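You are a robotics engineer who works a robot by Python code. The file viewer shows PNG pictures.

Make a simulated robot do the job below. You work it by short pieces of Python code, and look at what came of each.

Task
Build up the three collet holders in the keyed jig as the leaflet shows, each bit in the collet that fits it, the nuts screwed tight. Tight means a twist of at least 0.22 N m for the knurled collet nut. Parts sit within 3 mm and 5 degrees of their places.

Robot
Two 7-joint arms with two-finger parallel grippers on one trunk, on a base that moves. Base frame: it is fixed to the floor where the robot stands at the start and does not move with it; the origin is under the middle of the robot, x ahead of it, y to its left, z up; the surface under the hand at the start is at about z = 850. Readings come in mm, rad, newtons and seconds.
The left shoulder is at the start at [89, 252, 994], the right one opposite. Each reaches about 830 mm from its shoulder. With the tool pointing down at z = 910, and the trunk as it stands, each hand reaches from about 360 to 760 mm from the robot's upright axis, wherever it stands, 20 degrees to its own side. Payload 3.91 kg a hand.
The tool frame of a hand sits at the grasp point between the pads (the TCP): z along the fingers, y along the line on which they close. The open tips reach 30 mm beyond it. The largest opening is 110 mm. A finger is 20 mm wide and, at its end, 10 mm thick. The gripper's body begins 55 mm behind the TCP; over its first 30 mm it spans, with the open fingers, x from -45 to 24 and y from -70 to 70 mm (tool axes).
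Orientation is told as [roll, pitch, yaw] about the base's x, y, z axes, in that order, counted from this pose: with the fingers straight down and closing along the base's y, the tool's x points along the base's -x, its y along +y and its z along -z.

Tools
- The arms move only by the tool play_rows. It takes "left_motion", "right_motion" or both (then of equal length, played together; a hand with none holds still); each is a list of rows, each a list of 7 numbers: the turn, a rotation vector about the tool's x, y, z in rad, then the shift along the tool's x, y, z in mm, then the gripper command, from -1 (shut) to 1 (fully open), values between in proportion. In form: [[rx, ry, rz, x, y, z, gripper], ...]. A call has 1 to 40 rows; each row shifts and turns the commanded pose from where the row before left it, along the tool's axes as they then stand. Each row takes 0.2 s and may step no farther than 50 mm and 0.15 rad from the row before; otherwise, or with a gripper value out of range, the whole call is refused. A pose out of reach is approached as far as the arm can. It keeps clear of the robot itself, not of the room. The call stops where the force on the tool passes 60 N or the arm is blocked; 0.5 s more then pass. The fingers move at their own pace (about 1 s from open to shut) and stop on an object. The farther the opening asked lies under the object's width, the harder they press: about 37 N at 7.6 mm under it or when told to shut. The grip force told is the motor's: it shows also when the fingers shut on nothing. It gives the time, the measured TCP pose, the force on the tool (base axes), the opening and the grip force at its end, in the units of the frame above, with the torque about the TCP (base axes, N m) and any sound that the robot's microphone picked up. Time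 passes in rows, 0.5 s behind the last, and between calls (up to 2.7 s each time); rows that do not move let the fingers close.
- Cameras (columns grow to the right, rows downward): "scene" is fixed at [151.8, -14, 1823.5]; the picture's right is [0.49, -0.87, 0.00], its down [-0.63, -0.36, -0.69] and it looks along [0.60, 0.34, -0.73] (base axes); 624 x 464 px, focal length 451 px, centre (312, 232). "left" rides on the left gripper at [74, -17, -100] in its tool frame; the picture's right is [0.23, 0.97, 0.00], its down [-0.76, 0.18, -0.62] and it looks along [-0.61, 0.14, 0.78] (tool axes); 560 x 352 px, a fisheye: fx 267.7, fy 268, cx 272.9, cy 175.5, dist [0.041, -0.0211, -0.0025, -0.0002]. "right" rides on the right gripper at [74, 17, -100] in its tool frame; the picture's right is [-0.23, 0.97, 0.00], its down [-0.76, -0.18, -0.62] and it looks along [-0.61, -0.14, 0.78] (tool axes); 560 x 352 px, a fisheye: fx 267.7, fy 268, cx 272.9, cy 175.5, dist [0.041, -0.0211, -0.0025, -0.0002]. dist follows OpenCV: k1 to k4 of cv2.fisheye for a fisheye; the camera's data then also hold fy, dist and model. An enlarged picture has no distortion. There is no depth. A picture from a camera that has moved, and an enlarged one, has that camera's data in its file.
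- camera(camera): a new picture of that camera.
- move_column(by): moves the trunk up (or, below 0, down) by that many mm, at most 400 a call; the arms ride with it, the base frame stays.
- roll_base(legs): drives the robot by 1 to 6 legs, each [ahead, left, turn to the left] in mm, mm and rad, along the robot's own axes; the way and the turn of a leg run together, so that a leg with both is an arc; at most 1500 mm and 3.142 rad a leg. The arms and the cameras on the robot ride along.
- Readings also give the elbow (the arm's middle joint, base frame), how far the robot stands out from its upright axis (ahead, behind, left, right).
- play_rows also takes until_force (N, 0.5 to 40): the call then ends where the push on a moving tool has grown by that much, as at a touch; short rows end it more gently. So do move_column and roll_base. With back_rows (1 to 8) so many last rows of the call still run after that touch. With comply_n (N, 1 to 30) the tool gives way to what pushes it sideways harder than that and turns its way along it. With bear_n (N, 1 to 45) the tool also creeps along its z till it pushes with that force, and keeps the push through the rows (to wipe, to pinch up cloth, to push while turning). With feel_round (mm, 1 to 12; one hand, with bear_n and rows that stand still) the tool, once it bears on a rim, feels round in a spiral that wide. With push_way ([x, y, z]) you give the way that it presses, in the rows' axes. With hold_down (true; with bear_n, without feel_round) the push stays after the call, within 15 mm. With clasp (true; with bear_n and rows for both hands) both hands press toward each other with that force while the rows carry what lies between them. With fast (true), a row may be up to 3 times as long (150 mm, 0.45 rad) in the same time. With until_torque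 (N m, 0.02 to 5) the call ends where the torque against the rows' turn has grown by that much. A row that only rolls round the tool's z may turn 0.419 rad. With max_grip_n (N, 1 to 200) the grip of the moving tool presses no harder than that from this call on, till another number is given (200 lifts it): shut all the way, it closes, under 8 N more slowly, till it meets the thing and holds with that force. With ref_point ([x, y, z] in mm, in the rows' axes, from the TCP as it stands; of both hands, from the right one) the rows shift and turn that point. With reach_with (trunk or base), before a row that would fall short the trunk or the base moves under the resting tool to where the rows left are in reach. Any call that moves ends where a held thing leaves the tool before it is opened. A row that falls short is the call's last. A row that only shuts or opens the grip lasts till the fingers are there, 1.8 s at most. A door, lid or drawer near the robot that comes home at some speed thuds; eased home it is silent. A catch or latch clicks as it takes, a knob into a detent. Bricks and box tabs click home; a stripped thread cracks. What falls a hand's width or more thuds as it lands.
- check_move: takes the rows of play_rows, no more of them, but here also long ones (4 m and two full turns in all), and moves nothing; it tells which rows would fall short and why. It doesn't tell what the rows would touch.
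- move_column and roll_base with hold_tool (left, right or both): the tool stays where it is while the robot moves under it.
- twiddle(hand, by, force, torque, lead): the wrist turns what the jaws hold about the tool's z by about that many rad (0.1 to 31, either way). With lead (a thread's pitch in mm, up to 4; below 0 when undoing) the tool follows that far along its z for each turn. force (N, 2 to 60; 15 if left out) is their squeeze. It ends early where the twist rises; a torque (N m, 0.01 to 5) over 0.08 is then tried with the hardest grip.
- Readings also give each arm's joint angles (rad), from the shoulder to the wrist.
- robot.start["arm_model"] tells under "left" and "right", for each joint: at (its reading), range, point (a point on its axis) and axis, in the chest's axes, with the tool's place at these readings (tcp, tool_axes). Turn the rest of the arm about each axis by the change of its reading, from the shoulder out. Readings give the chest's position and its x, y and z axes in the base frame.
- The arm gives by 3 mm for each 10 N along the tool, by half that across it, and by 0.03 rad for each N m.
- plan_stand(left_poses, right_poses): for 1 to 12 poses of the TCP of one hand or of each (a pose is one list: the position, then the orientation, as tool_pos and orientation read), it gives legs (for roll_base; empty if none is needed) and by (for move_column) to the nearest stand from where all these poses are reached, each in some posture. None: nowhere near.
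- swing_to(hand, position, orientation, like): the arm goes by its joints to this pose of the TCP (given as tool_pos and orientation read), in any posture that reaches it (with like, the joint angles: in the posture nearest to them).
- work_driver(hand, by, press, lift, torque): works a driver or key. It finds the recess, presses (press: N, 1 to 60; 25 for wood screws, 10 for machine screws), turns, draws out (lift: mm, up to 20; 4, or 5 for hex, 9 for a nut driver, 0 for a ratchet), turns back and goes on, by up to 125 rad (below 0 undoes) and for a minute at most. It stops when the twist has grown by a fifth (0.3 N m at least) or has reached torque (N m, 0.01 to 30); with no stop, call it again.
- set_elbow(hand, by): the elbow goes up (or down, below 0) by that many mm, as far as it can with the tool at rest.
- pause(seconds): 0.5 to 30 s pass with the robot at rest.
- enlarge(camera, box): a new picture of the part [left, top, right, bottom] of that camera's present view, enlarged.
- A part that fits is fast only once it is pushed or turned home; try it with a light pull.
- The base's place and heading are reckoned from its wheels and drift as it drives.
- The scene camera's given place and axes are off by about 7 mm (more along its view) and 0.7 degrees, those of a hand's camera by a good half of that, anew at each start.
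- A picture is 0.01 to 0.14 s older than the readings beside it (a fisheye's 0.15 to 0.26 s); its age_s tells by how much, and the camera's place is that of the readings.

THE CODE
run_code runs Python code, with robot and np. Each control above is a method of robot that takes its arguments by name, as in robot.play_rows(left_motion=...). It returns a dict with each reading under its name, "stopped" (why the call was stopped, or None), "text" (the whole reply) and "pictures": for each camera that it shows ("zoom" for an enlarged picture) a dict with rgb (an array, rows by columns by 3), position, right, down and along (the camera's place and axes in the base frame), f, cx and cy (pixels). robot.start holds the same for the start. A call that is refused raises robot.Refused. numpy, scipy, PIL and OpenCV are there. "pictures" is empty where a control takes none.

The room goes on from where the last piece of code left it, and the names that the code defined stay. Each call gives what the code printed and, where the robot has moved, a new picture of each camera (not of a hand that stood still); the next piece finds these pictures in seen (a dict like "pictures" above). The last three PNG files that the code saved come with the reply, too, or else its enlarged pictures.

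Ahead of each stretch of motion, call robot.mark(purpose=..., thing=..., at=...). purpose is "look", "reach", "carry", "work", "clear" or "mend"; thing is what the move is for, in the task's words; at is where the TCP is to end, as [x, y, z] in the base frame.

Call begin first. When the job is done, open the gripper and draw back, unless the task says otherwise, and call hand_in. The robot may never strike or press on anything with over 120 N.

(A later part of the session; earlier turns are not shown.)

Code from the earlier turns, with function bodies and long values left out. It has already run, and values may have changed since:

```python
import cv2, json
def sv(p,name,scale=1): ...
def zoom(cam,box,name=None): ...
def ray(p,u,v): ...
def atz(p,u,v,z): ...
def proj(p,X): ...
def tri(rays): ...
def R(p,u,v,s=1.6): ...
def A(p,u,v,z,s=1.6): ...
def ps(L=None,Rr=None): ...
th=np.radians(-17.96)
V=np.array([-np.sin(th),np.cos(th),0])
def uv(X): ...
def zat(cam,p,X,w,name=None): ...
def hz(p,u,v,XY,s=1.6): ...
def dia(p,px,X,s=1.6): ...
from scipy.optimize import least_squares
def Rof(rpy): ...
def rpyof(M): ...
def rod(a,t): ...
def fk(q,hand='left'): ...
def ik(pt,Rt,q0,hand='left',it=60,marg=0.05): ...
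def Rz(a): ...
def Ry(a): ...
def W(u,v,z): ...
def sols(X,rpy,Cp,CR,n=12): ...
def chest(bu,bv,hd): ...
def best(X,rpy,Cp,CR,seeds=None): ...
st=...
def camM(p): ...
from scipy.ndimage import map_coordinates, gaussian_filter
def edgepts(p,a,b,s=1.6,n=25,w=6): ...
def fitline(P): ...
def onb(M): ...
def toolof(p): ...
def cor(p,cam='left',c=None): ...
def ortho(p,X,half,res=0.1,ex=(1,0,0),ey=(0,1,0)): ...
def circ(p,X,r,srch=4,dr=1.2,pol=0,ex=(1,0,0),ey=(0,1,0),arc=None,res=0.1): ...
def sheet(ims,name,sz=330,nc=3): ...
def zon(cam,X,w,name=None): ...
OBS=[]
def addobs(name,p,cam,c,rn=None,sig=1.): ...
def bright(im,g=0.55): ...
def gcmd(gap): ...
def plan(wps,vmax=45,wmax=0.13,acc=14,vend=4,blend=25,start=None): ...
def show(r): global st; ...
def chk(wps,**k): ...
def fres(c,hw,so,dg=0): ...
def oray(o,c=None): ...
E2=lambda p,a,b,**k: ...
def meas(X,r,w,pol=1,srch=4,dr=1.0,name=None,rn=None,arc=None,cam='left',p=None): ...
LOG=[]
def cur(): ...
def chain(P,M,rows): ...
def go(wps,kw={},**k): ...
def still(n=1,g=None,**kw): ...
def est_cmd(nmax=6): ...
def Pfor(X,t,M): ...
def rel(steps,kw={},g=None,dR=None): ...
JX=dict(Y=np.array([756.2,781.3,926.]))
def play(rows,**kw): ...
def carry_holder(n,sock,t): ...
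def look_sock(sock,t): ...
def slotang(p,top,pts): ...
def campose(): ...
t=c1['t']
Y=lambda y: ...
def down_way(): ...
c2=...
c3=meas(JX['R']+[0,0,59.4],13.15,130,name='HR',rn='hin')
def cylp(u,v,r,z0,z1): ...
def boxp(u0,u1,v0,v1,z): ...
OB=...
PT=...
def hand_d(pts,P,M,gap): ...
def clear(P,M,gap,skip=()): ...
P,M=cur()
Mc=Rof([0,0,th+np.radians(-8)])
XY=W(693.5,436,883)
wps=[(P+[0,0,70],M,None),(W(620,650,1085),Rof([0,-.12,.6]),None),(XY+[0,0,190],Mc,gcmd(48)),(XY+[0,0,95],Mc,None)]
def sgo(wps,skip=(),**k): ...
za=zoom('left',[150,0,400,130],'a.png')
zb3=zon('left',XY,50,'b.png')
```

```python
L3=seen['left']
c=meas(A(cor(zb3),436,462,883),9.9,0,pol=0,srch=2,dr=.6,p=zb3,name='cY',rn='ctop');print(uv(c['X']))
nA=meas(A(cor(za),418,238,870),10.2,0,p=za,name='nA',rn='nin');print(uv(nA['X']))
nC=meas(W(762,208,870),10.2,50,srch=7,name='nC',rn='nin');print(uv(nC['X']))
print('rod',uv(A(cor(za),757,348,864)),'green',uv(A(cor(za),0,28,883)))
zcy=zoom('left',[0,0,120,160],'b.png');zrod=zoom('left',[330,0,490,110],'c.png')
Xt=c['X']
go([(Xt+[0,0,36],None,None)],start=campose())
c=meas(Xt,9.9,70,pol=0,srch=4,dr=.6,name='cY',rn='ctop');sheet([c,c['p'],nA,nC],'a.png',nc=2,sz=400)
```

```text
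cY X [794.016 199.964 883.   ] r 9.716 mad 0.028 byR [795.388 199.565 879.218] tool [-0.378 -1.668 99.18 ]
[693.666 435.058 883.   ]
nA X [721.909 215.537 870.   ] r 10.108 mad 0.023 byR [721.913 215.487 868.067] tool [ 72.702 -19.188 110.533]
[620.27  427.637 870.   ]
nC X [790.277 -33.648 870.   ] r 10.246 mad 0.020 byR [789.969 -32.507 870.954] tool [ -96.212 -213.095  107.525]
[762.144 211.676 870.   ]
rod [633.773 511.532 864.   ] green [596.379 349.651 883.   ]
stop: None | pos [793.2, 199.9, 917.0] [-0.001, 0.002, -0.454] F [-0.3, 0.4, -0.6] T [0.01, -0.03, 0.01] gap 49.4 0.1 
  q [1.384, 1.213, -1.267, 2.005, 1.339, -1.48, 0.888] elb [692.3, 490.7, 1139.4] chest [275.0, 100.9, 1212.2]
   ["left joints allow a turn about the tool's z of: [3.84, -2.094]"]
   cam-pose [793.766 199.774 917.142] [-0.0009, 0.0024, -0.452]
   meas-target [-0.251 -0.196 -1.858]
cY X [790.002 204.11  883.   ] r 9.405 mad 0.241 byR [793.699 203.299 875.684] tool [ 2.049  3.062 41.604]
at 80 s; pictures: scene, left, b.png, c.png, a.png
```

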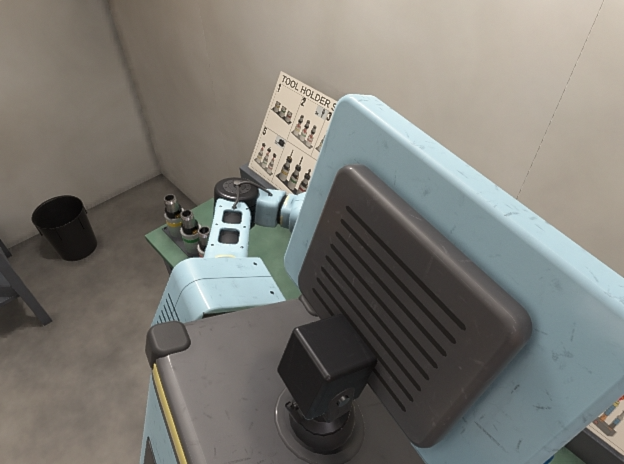

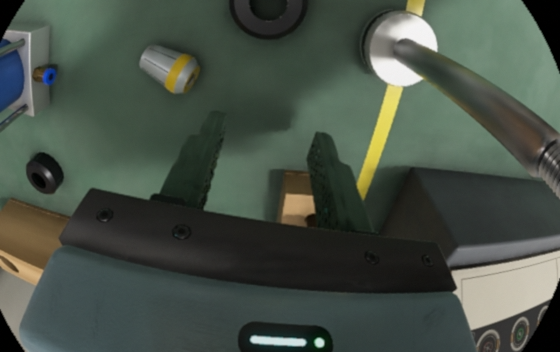

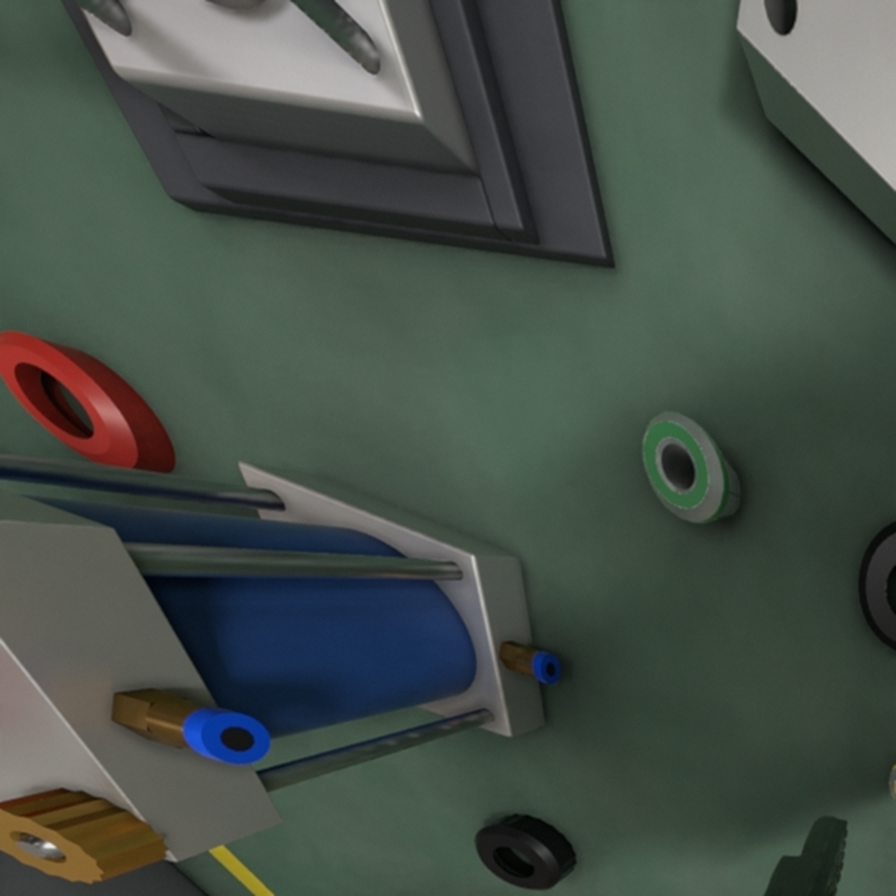

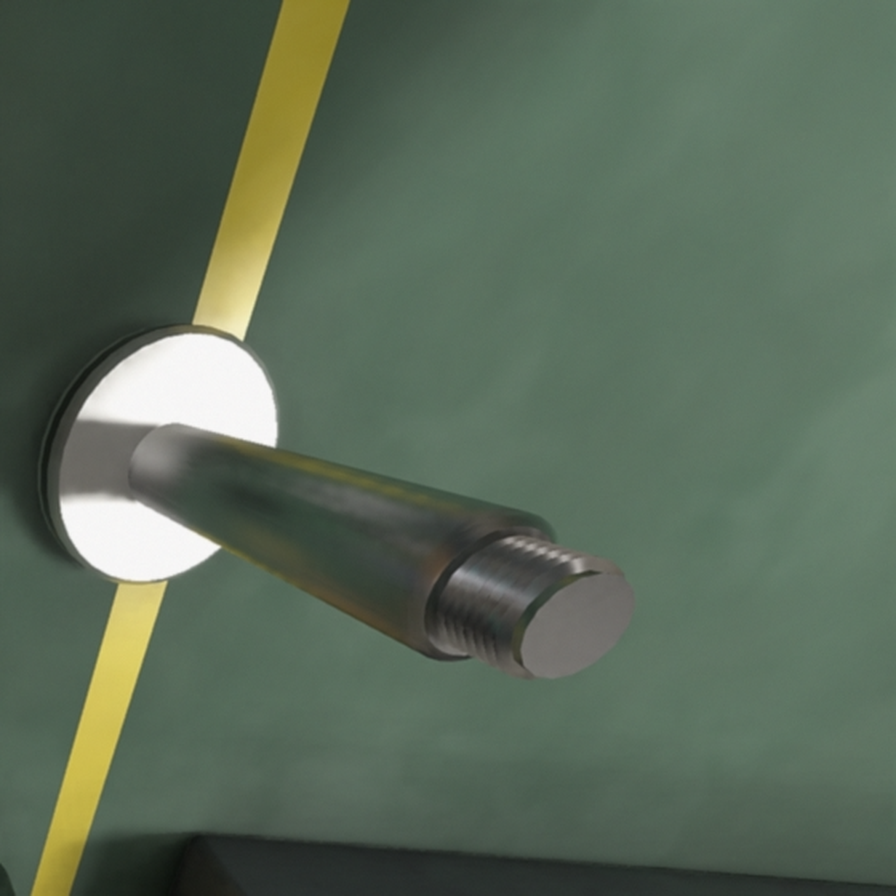

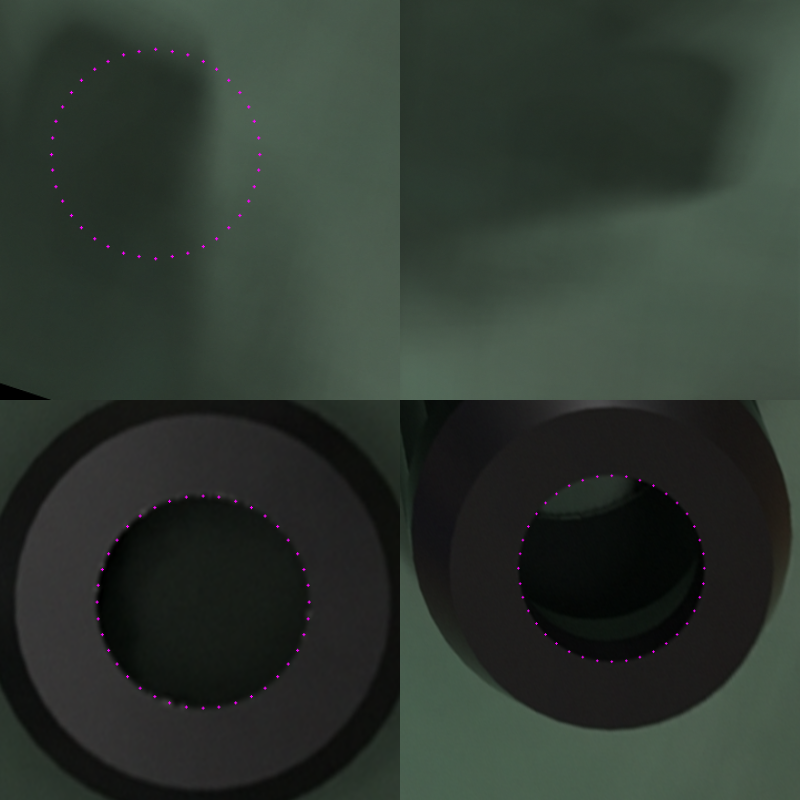

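```python
OBS.pop()
L4=robot.camera(camera='left')['pictures']['left']
zy=zoom('left',[130,28,212,110],'a.png')
zrr=zoom('right',[400,0,520,70],'b.png')
print(uv(atz(cor(L4),170,68,862)))
print(st['text'])
nA2=meas(nA['X'],10.2,110,name='nA',rn='nin');nC2=meas(nC['X'],10.2,50,srch=7,name='nC',rn='nin')
zcy2=zoom('left',[0,0,120,160],'c.png')
```

```text
[663.147 370.211 862.   ]
time: 79.8
left_tool_pos: [793.2, 199.9, 917.0]
left_orientation: [-0.001, 0.002, -0.454]
left_wrist_force: [-0.3, 0.4, -0.6]
left_torque: [0.01, -0.03, 0.01]
left_finger_gap: 49.4
left_finger_force: 0.1
left_joint angles: [1.384, 1.213, -1.267, 2.005, 1.339, -1.48, 0.888]
left_elbow: [692.3, 490.7, 1139.4]
right_tool_pos: [532.7, -218.2, 1366.7]
right_orientation: [0.001, -0.001, -0.562]
right_wrist_force: [-0.6, 0.4, -0.4]
right_torque: [-0.01, -0.01, -0.05]
right_finger_gap: 109.8
right_finger_force: 0.0
right_joint angles: [2.604, 0.45, -1.482, 1.426, -0.948, 2.014, -1.991]
right_elbow: [294.2, -347.8, 1409.2]
left joints allow a turn about the tool's z of: [3.84, -2.094]
trunk travel left (down, up): [-463.0, 51.0]
robot x, y, heading: [255.7, 111.7, -0.555]
stands out: [462.0, 280.0, 626.0, 440.0]
chest position: [275.0, 100.9, 1212.2]
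chest axes: [[0.8014, -0.5036, -0.3226], [0.5321, 0.8467, 0.0], [0.2732, -0.1717, 0.9465]]
nA X [723.307 215.903 870.   ] r 10.166 mad 0.019 byR [723.319 215.891 869.488] tool [ 70.884 -16.202  48.003]
nC X [791.145 -33.199 870.   ] r 10.207 mad 0.017 byR [791.097 -33.031 870.101] tool [ -98.405 -210.873   47.117]
at 80 s; pictures: a.png, b.png, c.png
```

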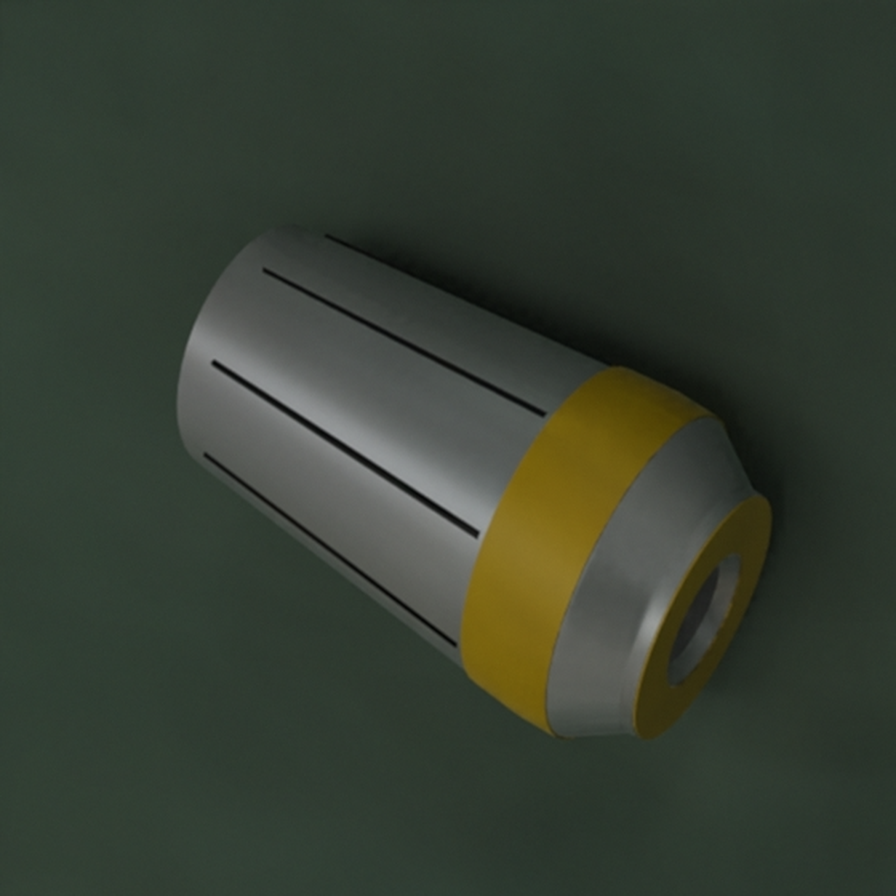

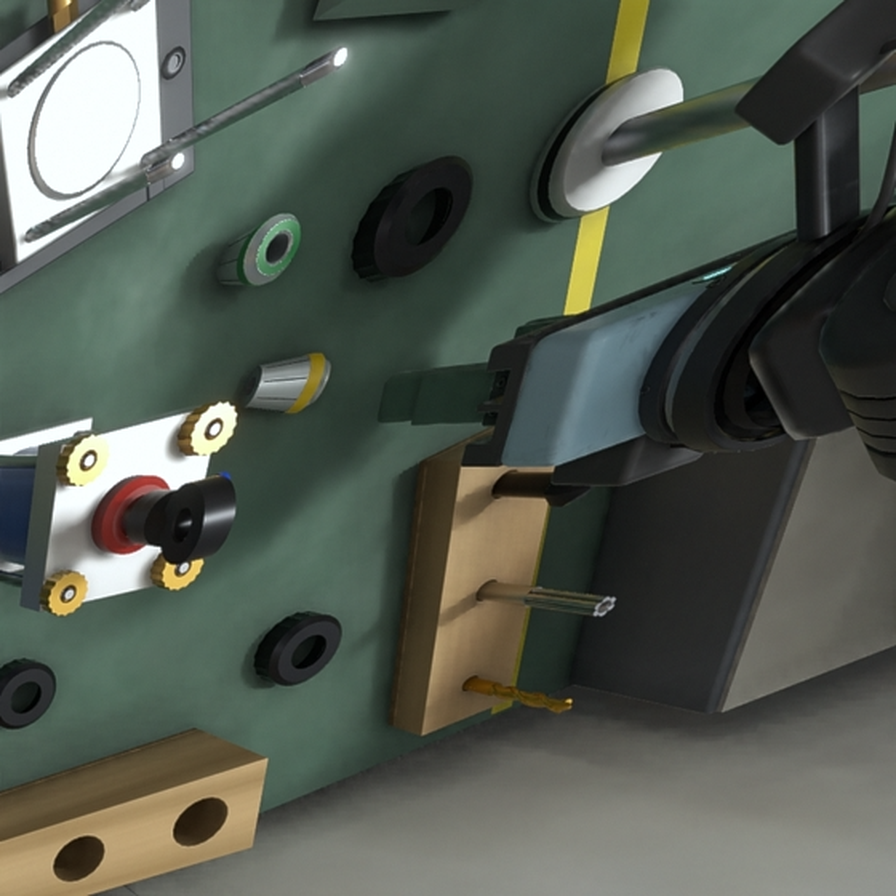

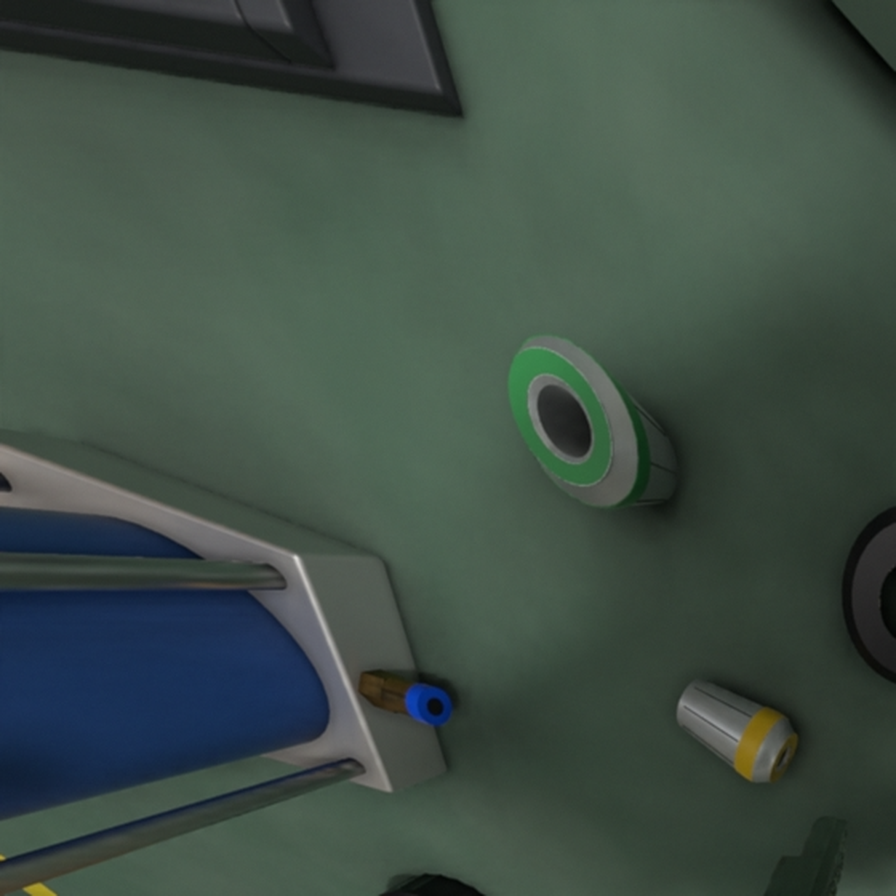

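```python
for p,px in ((zcy,(676,466)),(zcy2,(563,420))):
    g=meas(A(cor(p),*px,883),9.75,0,pol=0,srch=2,dr=.5,p=p,name='cG',rn='ctop')
print(tri([oray(o) for o in OBS if o['name']=='cG']))
def basis(a):
    a=a/np.linalg.norm(a);e=np.cross(a,[0.3,0.5,0.81]);e/=np.linalg.norm(e);return a,e,np.cross(a,e)
def ringpts(q,X,a,s,r,lim,n=40):
    """points on the side facing the camera, within +-lim degrees"""
    a=a/np.linalg.norm(a);C=X+s*a;e=q['position']-C;e=e-(e@a)*a;e/=np.linalg.norm(e);f=np.cross(a,e)
    t=np.radians(np.linspace(*lim,n) if np.ndim(lim) else np.linspace(-lim,lim,n))[:,None]
    return C+r*(np.cos(t)*e+np.sin(t)*f),-np.sin(t)*e+np.cos(t)*f
def sidepts(q,X,a,s0,r0,s1,r1,sg,n=20):
    a=a/np.linalg.norm(a);k=(r1-r0)/(s1-s0);d=q['position']-(X+s0*a);h=d@a;e=d-h*a;D=np.linalg.norm(e);e/=D;f=np.cross(a,e)
    ct=np.clip((r0+k*h)/D,-1,1);w=ct*e+sg*np.sqrt(1-ct*ct)*f;s=np.linspace(s0,s1,n)[:,None]
    return X+s*a+(r0+k*(s-s0))*w,np.tile(a+k*w,(n,1))
def fitmodel(views,X0,a0,model,par0=(),sig_par=(),sigX=5,siga=.2,ws=(12,8,5,3,2),name=None,extra=None):
    """views: corrected pictures; model(par,i) -> list of ('r',s,r,lim) or ('s',s0,r0,s1,r1,sign)"""
    a0,e1,e2=basis(np.array(a0,float));x=np.r_[np.zeros(5),par0]
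    def pts(x,i):
        q=views[i];X=X0+x[:3];a=a0+x[3]*e1+x[4]*e2;o=[(ringpts if m[0]=='r' else sidepts)(q,X,a,*m[1:]) for m in model(x[5:],i)]
        return np.vstack([k[0] for k in o]),np.vstack([k[1] for k in o])
    IM=[gaussian_filter(np.sqrt(q['rgb'].astype(np.float32)+4),(1,1,0)) for q in views]
    for w in ws:
        tg=[]
        for i,q in enumerate(views):
            Pp,Tt=pts(x,i);p0=proj(q,Pp);t=proj(q,Pp+.05*Tt)-p0;t/=np.linalg.norm(t,axis=1)[:,None];n=np.c_[-t[:,1],t[:,0]]
            ts=np.arange(-w-1,w+1.01,.125);Q=(p0[:,None]+ts[None,:,None]*n[:,None]).astype(np.float32)
            v=cv2.remap(IM[i],Q[...,0],Q[...,1],cv2.INTER_CUBIC,borderMode=cv2.BORDER_REPLICATE);g=np.linalg.norm(v[:,16:]-v[:,:-16],axis=2);k=g.argmax(1);gm=g.max(1)
            tg.append((p0+ts[8:-8][k][:,None]*n,n,np.clip(gm/.6,0,1)*((k>0)&(k<g.shape[1]-1))))
        def res(x):
            o=[((proj(q,pts(x,i)[0])-tg[i][0])*tg[i][1]).sum(1)*tg[i][2] for i,q in enumerate(views)];o=np.concatenate(o);sc=max(w/4,.5)
            o=np.sign(o)*sc*np.sqrt(np.log1p((o/sc)**2))
            ex=[] if extra is None else extra(X0+x[:3],basis(a0+x[3]*e1+x[4]*e2)[0],x[5:])
            return np.r_[o,x[:3]/sigX,x[3:5]/siga,(x[5:]-par0)/np.array(sig_par),ex]
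        f=least_squares(res,x,x_scale=np.r_[1,1,1,.01,.01,np.ones(len(par0))]);x=f.x
    vis=[]
    for i,q in enumerate(views):
        im=bright(q['rgb'],.75).copy()
        for u in proj(q,pts(x,i)[0]): cv2.circle(im,(int(round(u[0])),int(round(u[1]))),1,(255,0,255),-1)
        vis.append(im)
    X=X0+x[:3];a=basis(a0+x[3]*e1+x[4]*e2)[0];sd=np.sqrt(np.diag(np.linalg.inv(f.jac.T@f.jac)))
    print(name,'X',X,'axis',np.round(a,4).tolist(),'par',x[5:],'med %.2f'%np.median(np.abs(f.fun)),'sd',sd[:5])
    return dict(X=X,a=a,par=x[5:],vis=vis[0],viss=vis)
def mcol(par,i,lim=70):
    rt,s1,s2,rb,s3,r3=par[:6]
    return [('r',0,rt,175),('r',-s1,rb,lim),('r',-s2,rb,lim),('r',-s3,r3,lim-25),('s',-s3+1,r3+.14,-s2-1,rb-.2,1),('s',-s3+1,r3+.14,-s2-1,rb-.2,-1)]
Xt=A(cor(zy),704,618,864);Xb=A(cor(zy),248,345,859.5);print(Xt,Xb,np.linalg.norm(Xt-Xb))
fy=fitmodel([cor(zy)],Xt,Xt-Xb,mcol,[9.72,5,11,13,34,9.7],[.02,2,2,.5,2,1],ws=(25,18,12,8,5,3,2),name='lying')
print(uv(fy['X']),uv(fy['a']))
sv(fy['vis'],'a.png',1.6)
for n,(p,px,z) in dict(c1=(zcy2,(381,558),850),c2=(zcy2,(446,768),850),c1b=(zcy,(519,558),850),c2b=(zcy,(544,724),850),plate=(zcy,(613,267),850),cap=(zcy,(768,122),850)).items(): print(n,uv(A(cor(p),*px,z)))
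b=A(cor(zcy),519,558,850);zt=hz(cor(zcy),473,556,b);print(zt,uv(A(cor(zcy),238,462,zt[0])));b2=A(cor(zcy),544,724,850);print('top plate',hz(cor(zcy),282,822,b2),hz(cor(zcy),173,862,b2))
print('fitting',uv(A(cor(zcy),550,668,860)),uv(A(cor(zcy),237,738,974)),'tie',uv(A(cor(zcy),370,62,885)),uv(A(cor(zcy),122,25,885)))
```

```text
cG X [673.954 149.572 883.   ] r 9.453 mad 0.046 byR [672.46  147.322 876.707] tool [  87.701 -102.072  102.052]
cG X [675.13  149.593 883.   ] r 9.627 mad 0.048 byR [674.559 148.699 881.222] tool [ 85.601 -97.925  36.386]
(array([673.558, 148.067, 879.481]), [np.float64(0.5040234064994318), np.float64(0.5040234064994308)])
[755.947 159.519 864.   ] [732.69  134.652 859.5  ] 34.34328090298273
lying X [756.296 159.043 862.716] axis [0.6836, 0.7156, 0.1438] par [ 9.722  5.434 11.843 11.909 34.52   8.327] med 0.29 sd [0.242 0.405 1.051 0.002 0.004]
[670.402 384.499 862.716] [0.43  0.891 0.144]
c1 [625.001 264.821 850.   ]
c2 [690.327 246.883 850.   ]
c1b [624.148 264.672 850.   ]
c2b [690.098 245.975 850.   ]
plate [548.559 328.128 850.   ]
cap [520.402 379.682 850.   ]
(np.float64(873.3), np.float64(0.3)) [606.152 198.989 873.3  ]
top plate (np.float64(963.4), np.float64(0.7)) (np.float64(987.1), np.float64(0.7))
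fitting [662.217 267.336 860.   ] [661.801 269.935 974.   ] tie [535.921 298.208 885.   ] [536.458 246.078 885.   ]
at 80 s; pictures: a.png
```

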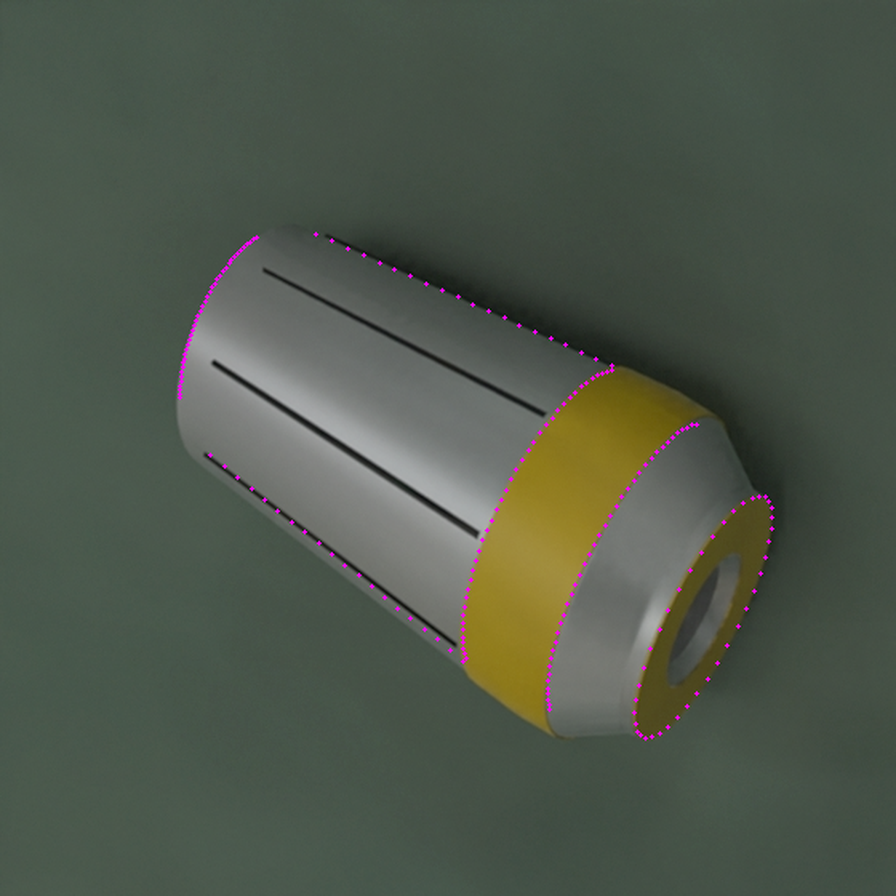

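```python
def mcol(par,i,lim=84):
    rt,s1,s2,r1,r2,s3,r3=par[:7]
    return [('r',0,rt,175),('r',-s1,r1,lim),('r',-s2,r2,lim),('r',-s3,r3,lim)]
fy=fitmodel([cor(zy)],fy['X'],fy['a'],mcol,[9.72,5,11.4,12.6,12.5,34,9.5],[.02,2,2,.5,.5,2,1],ws=(14,12,8,5,3,2),name='lying');sv(fy['vis'],'a.png',1.6)
CP=fy['par'].copy()
def poly(c,z0,z1):
    c=np.array(c,float);o=[]
    for i in range(len(c)):
        for f in np.linspace(0,1,9)[:-1]:
            for z in np.arange(z0,z1+.1,(z1-z0)/np.ceil((z1-z0)/8)): o.append(W(*(c[i]+f*(c[(i+1)%len(c)]-c[i])),z))
    return np.array(o)
OB['cyl']=np.vstack([poly([(624.5,264.8),(690.2,246.4),(671.8,180.7),(606.1,199)],850,1002),cylp(648,223,17,1000,1068),cylp(662,266,7,965,982)])
OB['tie']=np.vstack([cylp(u,v,3,885,1013) for u in (483,536) for v in (245,298)]+[boxp(470,549,215,328,885)])
OB['rod']=np.vstack([cylp(634,511.5,7.5,864,996),cylp(634,511.5,25,850,866)]);OB['cap']=poly([(520,380),(571,425),(526,476),(475,431)],850,875)
PT['nA']=cylp(621,428,22.5,850,871);PT['cG']=cylp(595,350,13,850,884);PT['nC']=cylp(762,212,22.5,850,871);PT.pop('cY')
def elbow_for(P,M,dz):
    Cp=np.array(st['chest position']);CR=np.array(st['chest axes']).T;S=Cp+CR@[20,252,0];Wr=P-190*M[:,2];d=Wr-S;D=np.linalg.norm(d);d/=D
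    a=(334**2-309**2+D*D)/(2*D);h=np.sqrt(max(334**2-a*a,0));l=np.cross([0,0,1],d);l/=np.linalg.norm(l);up=np.cross(d,l)
    return S+a*d+h*(np.cos(dz)*l+np.sin(dz)*up),Wr
def fclear(P,M,sw=0,El=None):
    E_,Wr=elbow_for(P,M,sw)
    if El is not None: E_=np.array(El)
    e=(E_-Wr)/np.linalg.norm(E_-Wr);o={}
    for k,v in {**OB,**PT}.items():
        s=(v-Wr)@e;r=np.linalg.norm(v-Wr-s[:,None]*e,axis=1);dd=[]
        for s0,s1,rr in ((0,65,50),(65,190,68),(190,360,55)):
            dd.append(np.hypot(np.maximum(np.maximum(s0-s,s-s1),0),np.maximum(r-rr,0)).min())
        o[k]=min(dd)
    k=min(o,key=o.get);return k,round(float(o[k])),round(E_[2])
print('now',fclear(*cur(),0),st['left_elbow'])
ay=fy['a'];yawc=np.arctan2(ay[1],ay[0]);band=fy['X']-8.3*ay;print(band,yawc)
for ph in (20,25,30,35,40,45):
    Mg=Rof([0,np.radians(ph),yawc]);Pg=band-24*Mg[:,2];print(ph,clear(Pg,Mg,44),[fclear(Pg,Mg,s) for s in (-.1,0,.2,.4)])
```

```text
lying X [756.326 159.06  862.931] axis [0.6777, 0.7216, 0.1417] par [ 9.72   5.22  11.633 12.551 12.401 34.236  8.901] med 0.15 sd [0.206 0.337 0.884 0.002 0.003]
now ('rod', 55, 1151) [692.3, 490.7, 1139.4]
[750.701 153.071 861.754] 0.8167480475091518
20 [('nA', 6), ('rod', 17)] [('rod', 10, 1105), ('rod', 16, 1128), ('rod', 27, 1173), ('rod', 41, 1217)]
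25 [('nA', 5), ('rod', 12)] [('rod', 4, 1102), ('rod', 9, 1124), ('rod', 21, 1169), ('rod', 35, 1212)]
30 [('nA', 5), ('rod', 10)] [('rod', 0, 1098), ('rod', 4, 1120), ('rod', 16, 1163), ('rod', 30, 1205)]
35 [('nA', 5), ('rod', 10)] [('rod', 0, 1093), ('rod', 0, 1115), ('rod', 11, 1157), ('rod', 24, 1198)]
40 [('cs', 5), ('nA', 5)] [('rod', 0, 1088), ('rod', 0, 1109), ('rod', 7, 1150), ('rod', 19, 1189)]
45 [('cs', -4), ('nA', 3)] [('rod', 0, 1083), ('rod', 0, 1102), ('rod', 4, 1142), ('rod', 14, 1180)]
at 80 s; pictures: a.png
```

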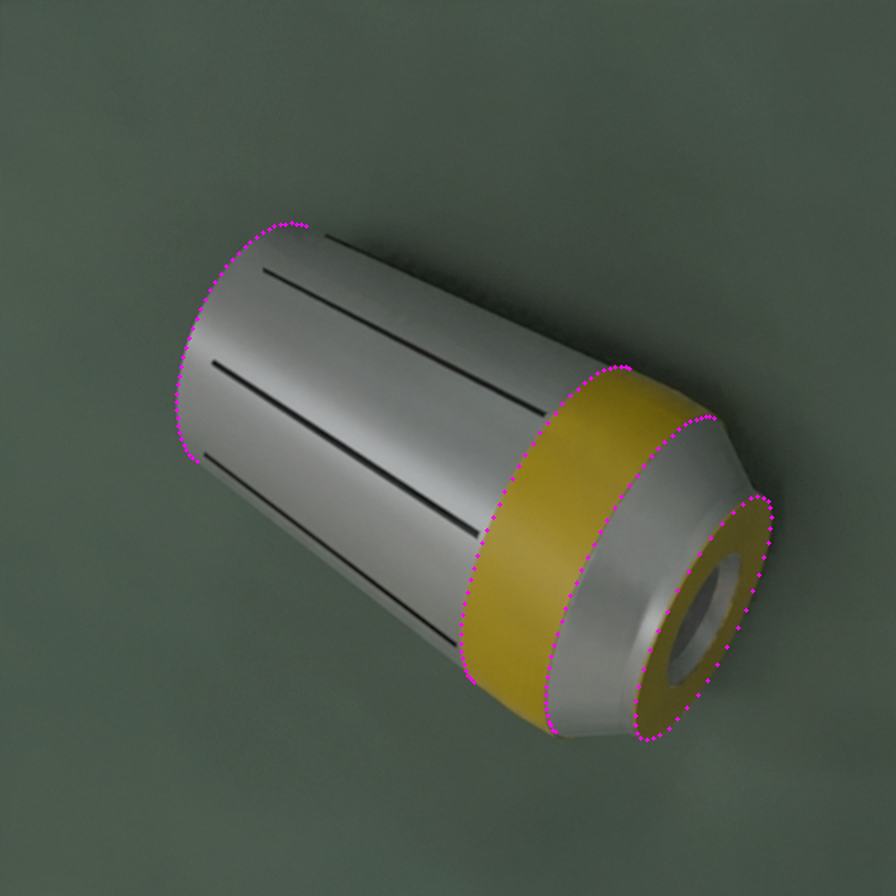

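```python
Mg=Rof([0,np.radians(25),yawc]);Pg=band-24*Mg[:,2];P,M=cur()
robot.mark(purpose='mend',thing='yellow collet',at=Pg.tolist())
wps=[(W(700,405,945),Rof([0,.1,-.15]),gcmd(42)),(Pg+[0,0,55],Mg,gcmd(42))]
rows,T_=plan(wps);print([(clear(x[:3],Rof(x[3:6]),44)[0],fclear(x[:3],Rof(x[3:6]),0)[1]) for x in T_])
```

```text
[(('bitblk', 31), 57), (('bitblk', 35), 63), (('rod', 38), 72), (('rod', 45), 81), (('rod', 46), 82), (('rod', 48), 80), (('nA', 47), 78), (('nA', 45), 76), (('nA', 42), 73), (('rod', 37), 69), (('rod', 29), 66), (('rod', 23), 62), (('rod', 20), 60), (('rod', 19), 58), (('rod', 18), 58)]
at 80 s; pictures: none, as the robot has not moved
```

```python
sgo(wps,blend=25)
need=elbow_for(*cur(),0.38)[0][2]-st['left_elbow'][2];print('elbow need',need)
if need>20:
    show(robot.set_elbow(hand='left',by=float(need)));LOG.append((None,{},*cur()))
z5=zon('left',band-8*ay,75)
def mc(par,i): return mcol(CP,i)[1:]+[('r',0,CP[0],80)]
f2=fitmodel([cor(z5)],fy['X'],ay,mc,ws=(30,20,12,8,5,3,2),siga=.02,name='lying');sv(f2['vis'],'a.png',1.6)
zrr=zoom('right',[400,0,540,90],'b.png')
```

```text
cmd-meas [-0.105  0.158  0.982] [0.0003, -0.0012, 0.0012] n 4 rms 0.44
15 every row is in reach ('rod', 18)
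stop: None | pos [757.3, 160.1, 938.4] [-0.005, 0.433, 0.819] F [-0.5, -0.2, 0.5] T [0.05, 0.03, -0.02] gap 42.1 0.1 
  q [1.271, 1.23, -1.133, 1.951, 1.723, -1.304, 1.998] elb [689.1, 498.3, 1140.8] chest [274.6, 100.1, 1214.3]
   ["left joints allow a turn about the tool's z of: [4.887, -0.873]"]
   cam-pose [757.856 159.966 938.326] [-0.0038, 0.4327, 0.8203]
   meas-target [ 0.211 -0.498 -0.179]
elbow need 103.28331746831509
stop: None | pos [757.3, 160.3, 938.2] [-0.003, 0.433, 0.819] F [-0.7, -0.4, 0.0] T [-0.02, 0.03, 0.04] gap 42.1 0.0 
  q [2.281, 1.164, -2.353, 1.955, 2.014, -0.939, 1.874] elb [708.9, 477.4, 1245.6] chest [274.5, 100.1, 1212.7]
   cam-pose [757.841 160.176 938.178] [-0.0025, 0.4328, 0.8198]
lying X [756.437 156.878 877.788] axis [0.6707, 0.7355, 0.0959] par [] med 0.07 sd [0.171 0.092 0.808 0.007 0.012]
at 86 s; pictures: scene, left, a.png, b.png
```

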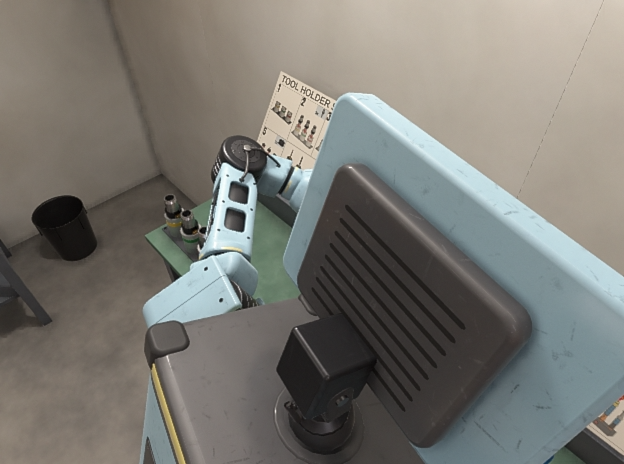

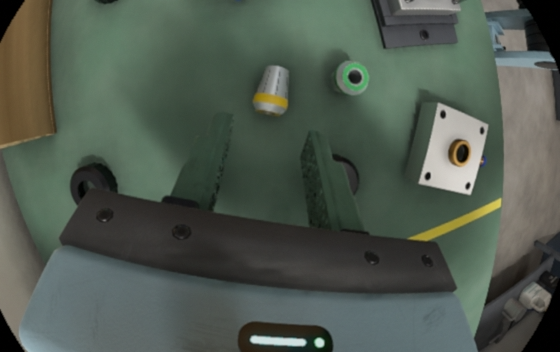

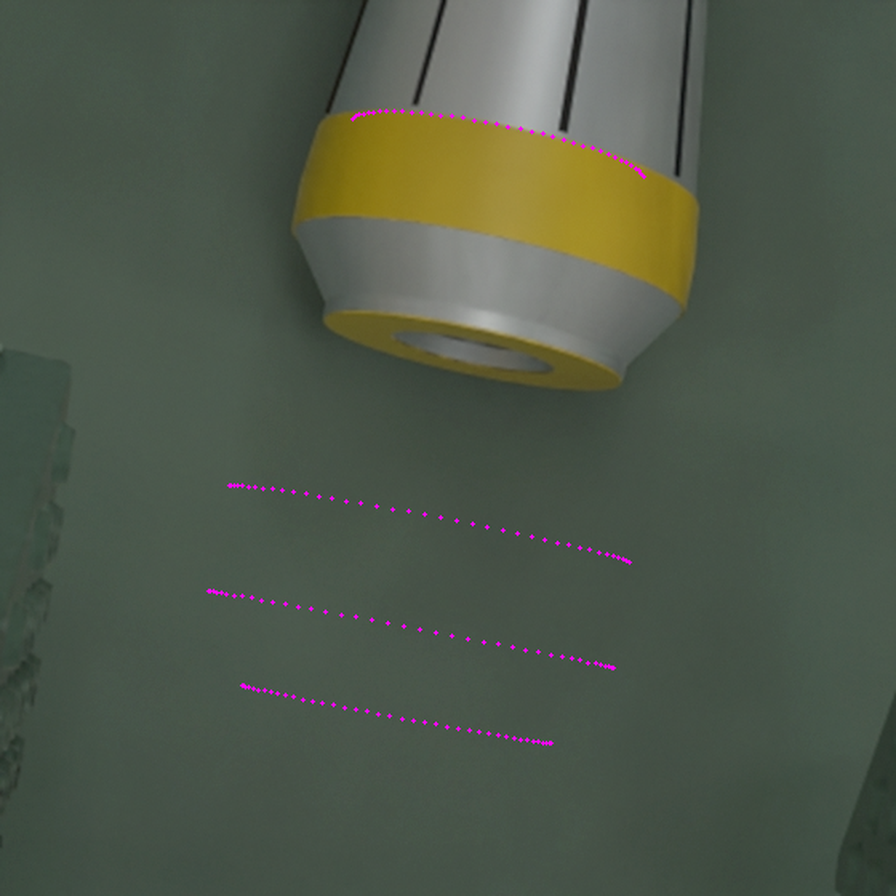

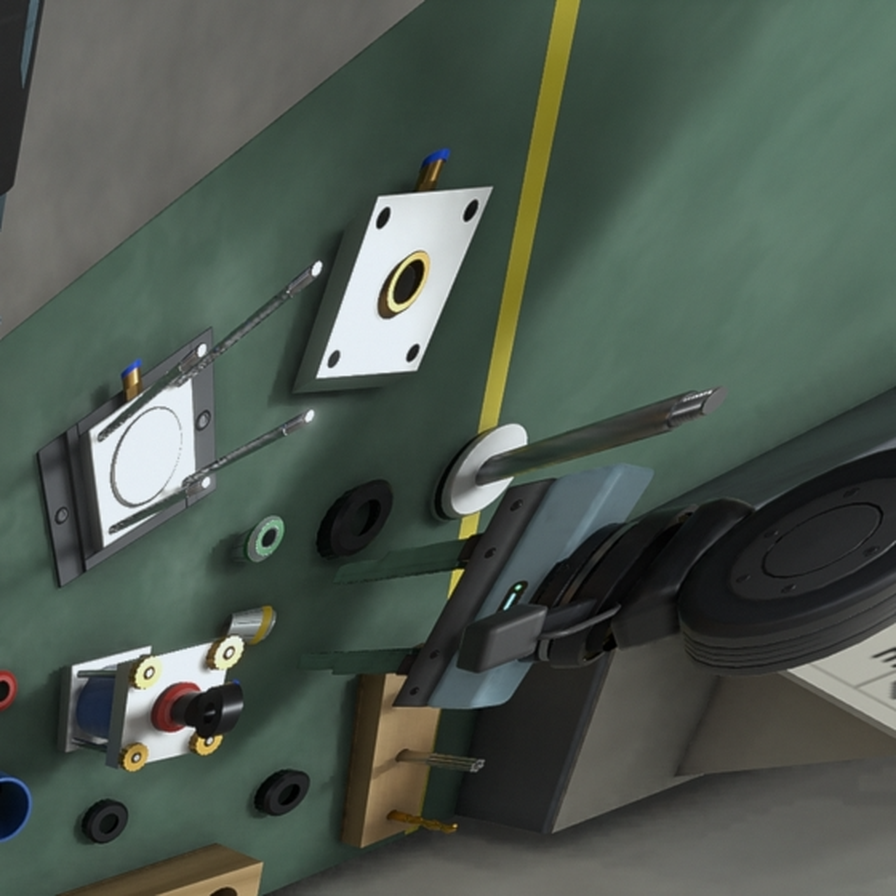

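```python
g=meas(np.array([674,149.5,883.]),9.72,60,pol=0,srch=4,dr=.5)
Xt=A(cor(z5),473,351,863);print(Xt,uv(Xt))
z6=zon('left',Xt-17*ay,75)
def mc(par,i): return mcol(CP,i)
f2=fitmodel([cor(z6)],Xt,ay,mc,ws=(20,12,8,5,3,2),siga=.05,name='lying');sv(f2['vis'],'a.png',1.6);print(uv(f2['X']),uv(f2['a']))
r=robot.pause(seconds=1.0);print(r['time'])
z7=zon('left',Xt-17*ay,75);f3=fitmodel([cor(z7)],f2['X'],f2['a'],mc,ws=(20,12,8,5,3,2),siga=.05,name='lying');sv(f3['vis'],'b.png',1.6)
```

```text
None X [674.323 149.479 883.   ] r 9.800 mad 0.019 byR [674.956 149.334 884.488] tool [36.259 53.878 75.747]
[740.226 141.501 863.   ] [660.524 362.857 863.   ]
lying X [740.404 141.464 864.705] axis [0.6813, 0.7179, 0.1433] par [] med 0.17 sd [0.028 0.02  0.153 0.001 0.002]
[660.705 362.877 864.705] [0.427 0.893 0.143]
86.5
lying X [740.326 141.348 864.333] axis [0.6813, 0.7179, 0.1433] par [] med 0.13 sd [0.028 0.02  0.155 0.001 0.002]
at 87 s; pictures: scene, a.png, b.png
```

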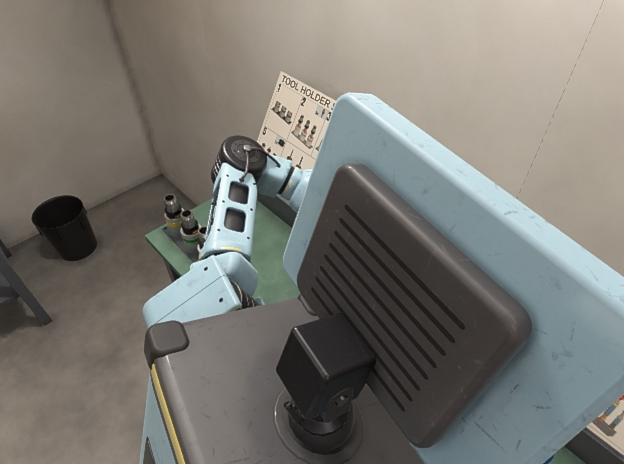

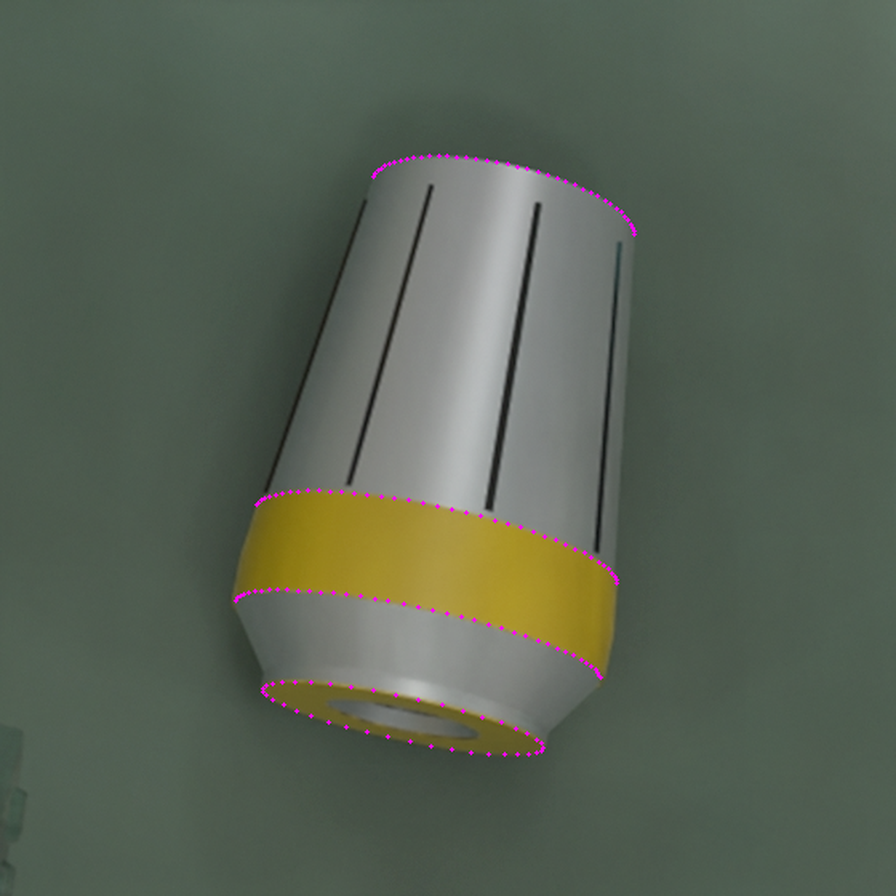

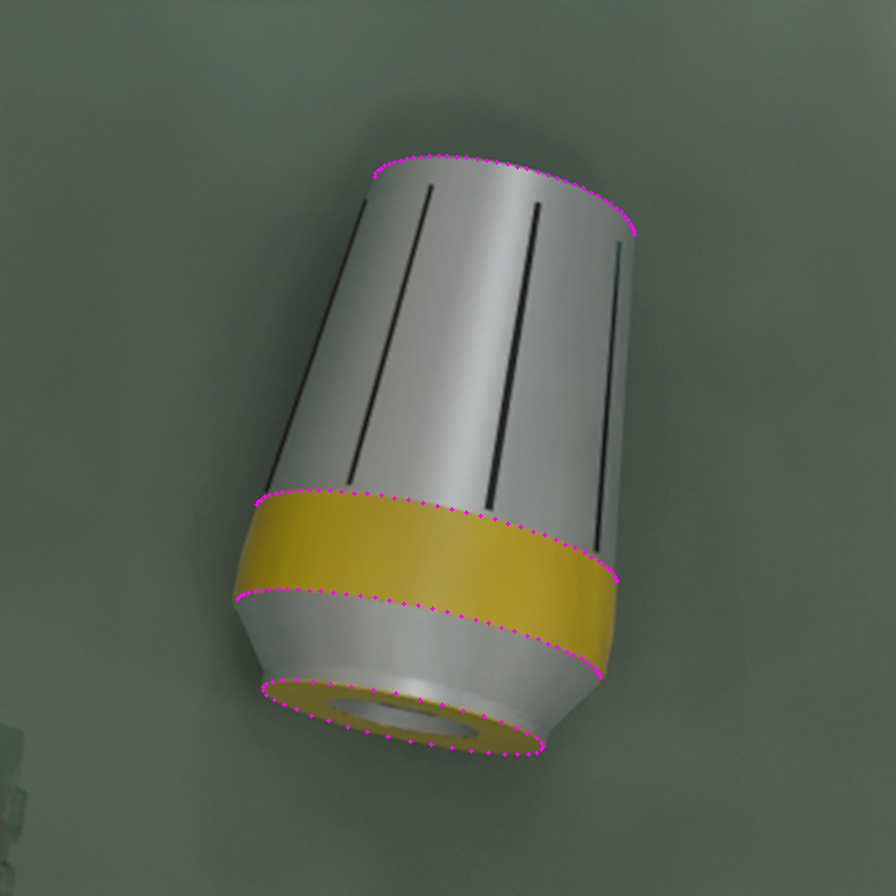

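```python
ay=f3['a'];band=f3['X']-8.3*ay;yawc=np.arctan2(ay[1],ay[0]);Mg=Rof([0,np.radians(27),yawc]);Pg=band-23.5*Mg[:,2]
print(clear(Pg,Mg,40),fclear(Pg,Mg,.3))
robot.mark(purpose='mend',thing='yellow collet',at=Pg.tolist())
go([(Pg+[0,0,28],Mg,None),(Pg+[0,0,1],Mg,None)],start=campose(),vmax=18,blend=12)
z7=zon('left',f3['X']-17*ay,100);f4=fitmodel([cor(z7)],f3['X'],ay,mc,ws=(25,18,12,8,5,3,2),siga=.05,name='lying');sv(f4['vis'],'b.png',1.6)
P,M=campose();print('band in tool',M.T@(f4['X']-8.3*f4['a']-P),M.T@f4['a'])
```

```text
[('cG', 14), ('nA', 21)] ('rod', 25, 1190)
stop: None | pos [740.0, 143.3, 884.6] [-0.004, 0.477, 0.808] F [-0.2, 0.6, -0.6] T [0.01, 0.01, 0.01] gap 42.1 0.1 
  q [1.976, 1.138, -2.164, 1.92, 1.934, -0.853, 1.88] elb [718.4, 463.0, 1205.3] chest [274.4, 99.9, 1212.9]
   ["left joints allow a turn about the tool's z of: [4.887, -1.222]"]
   cam-pose [740.185 143.851 884.8  ] [-0.0038, 0.4778, 0.8081]
   meas-target [-1.831  0.722 -0.282]
lying X [740.405 141.29  863.85 ] axis [0.6828, 0.7165, 0.1428] par [] med 0.17 sd [0.028 0.025 0.123 0.001 0.002]
band in tool [-1.018 -2.094 24.643] [-0.813 -0.001 -0.583]
at 88 s; pictures: scene, left, b.png
```

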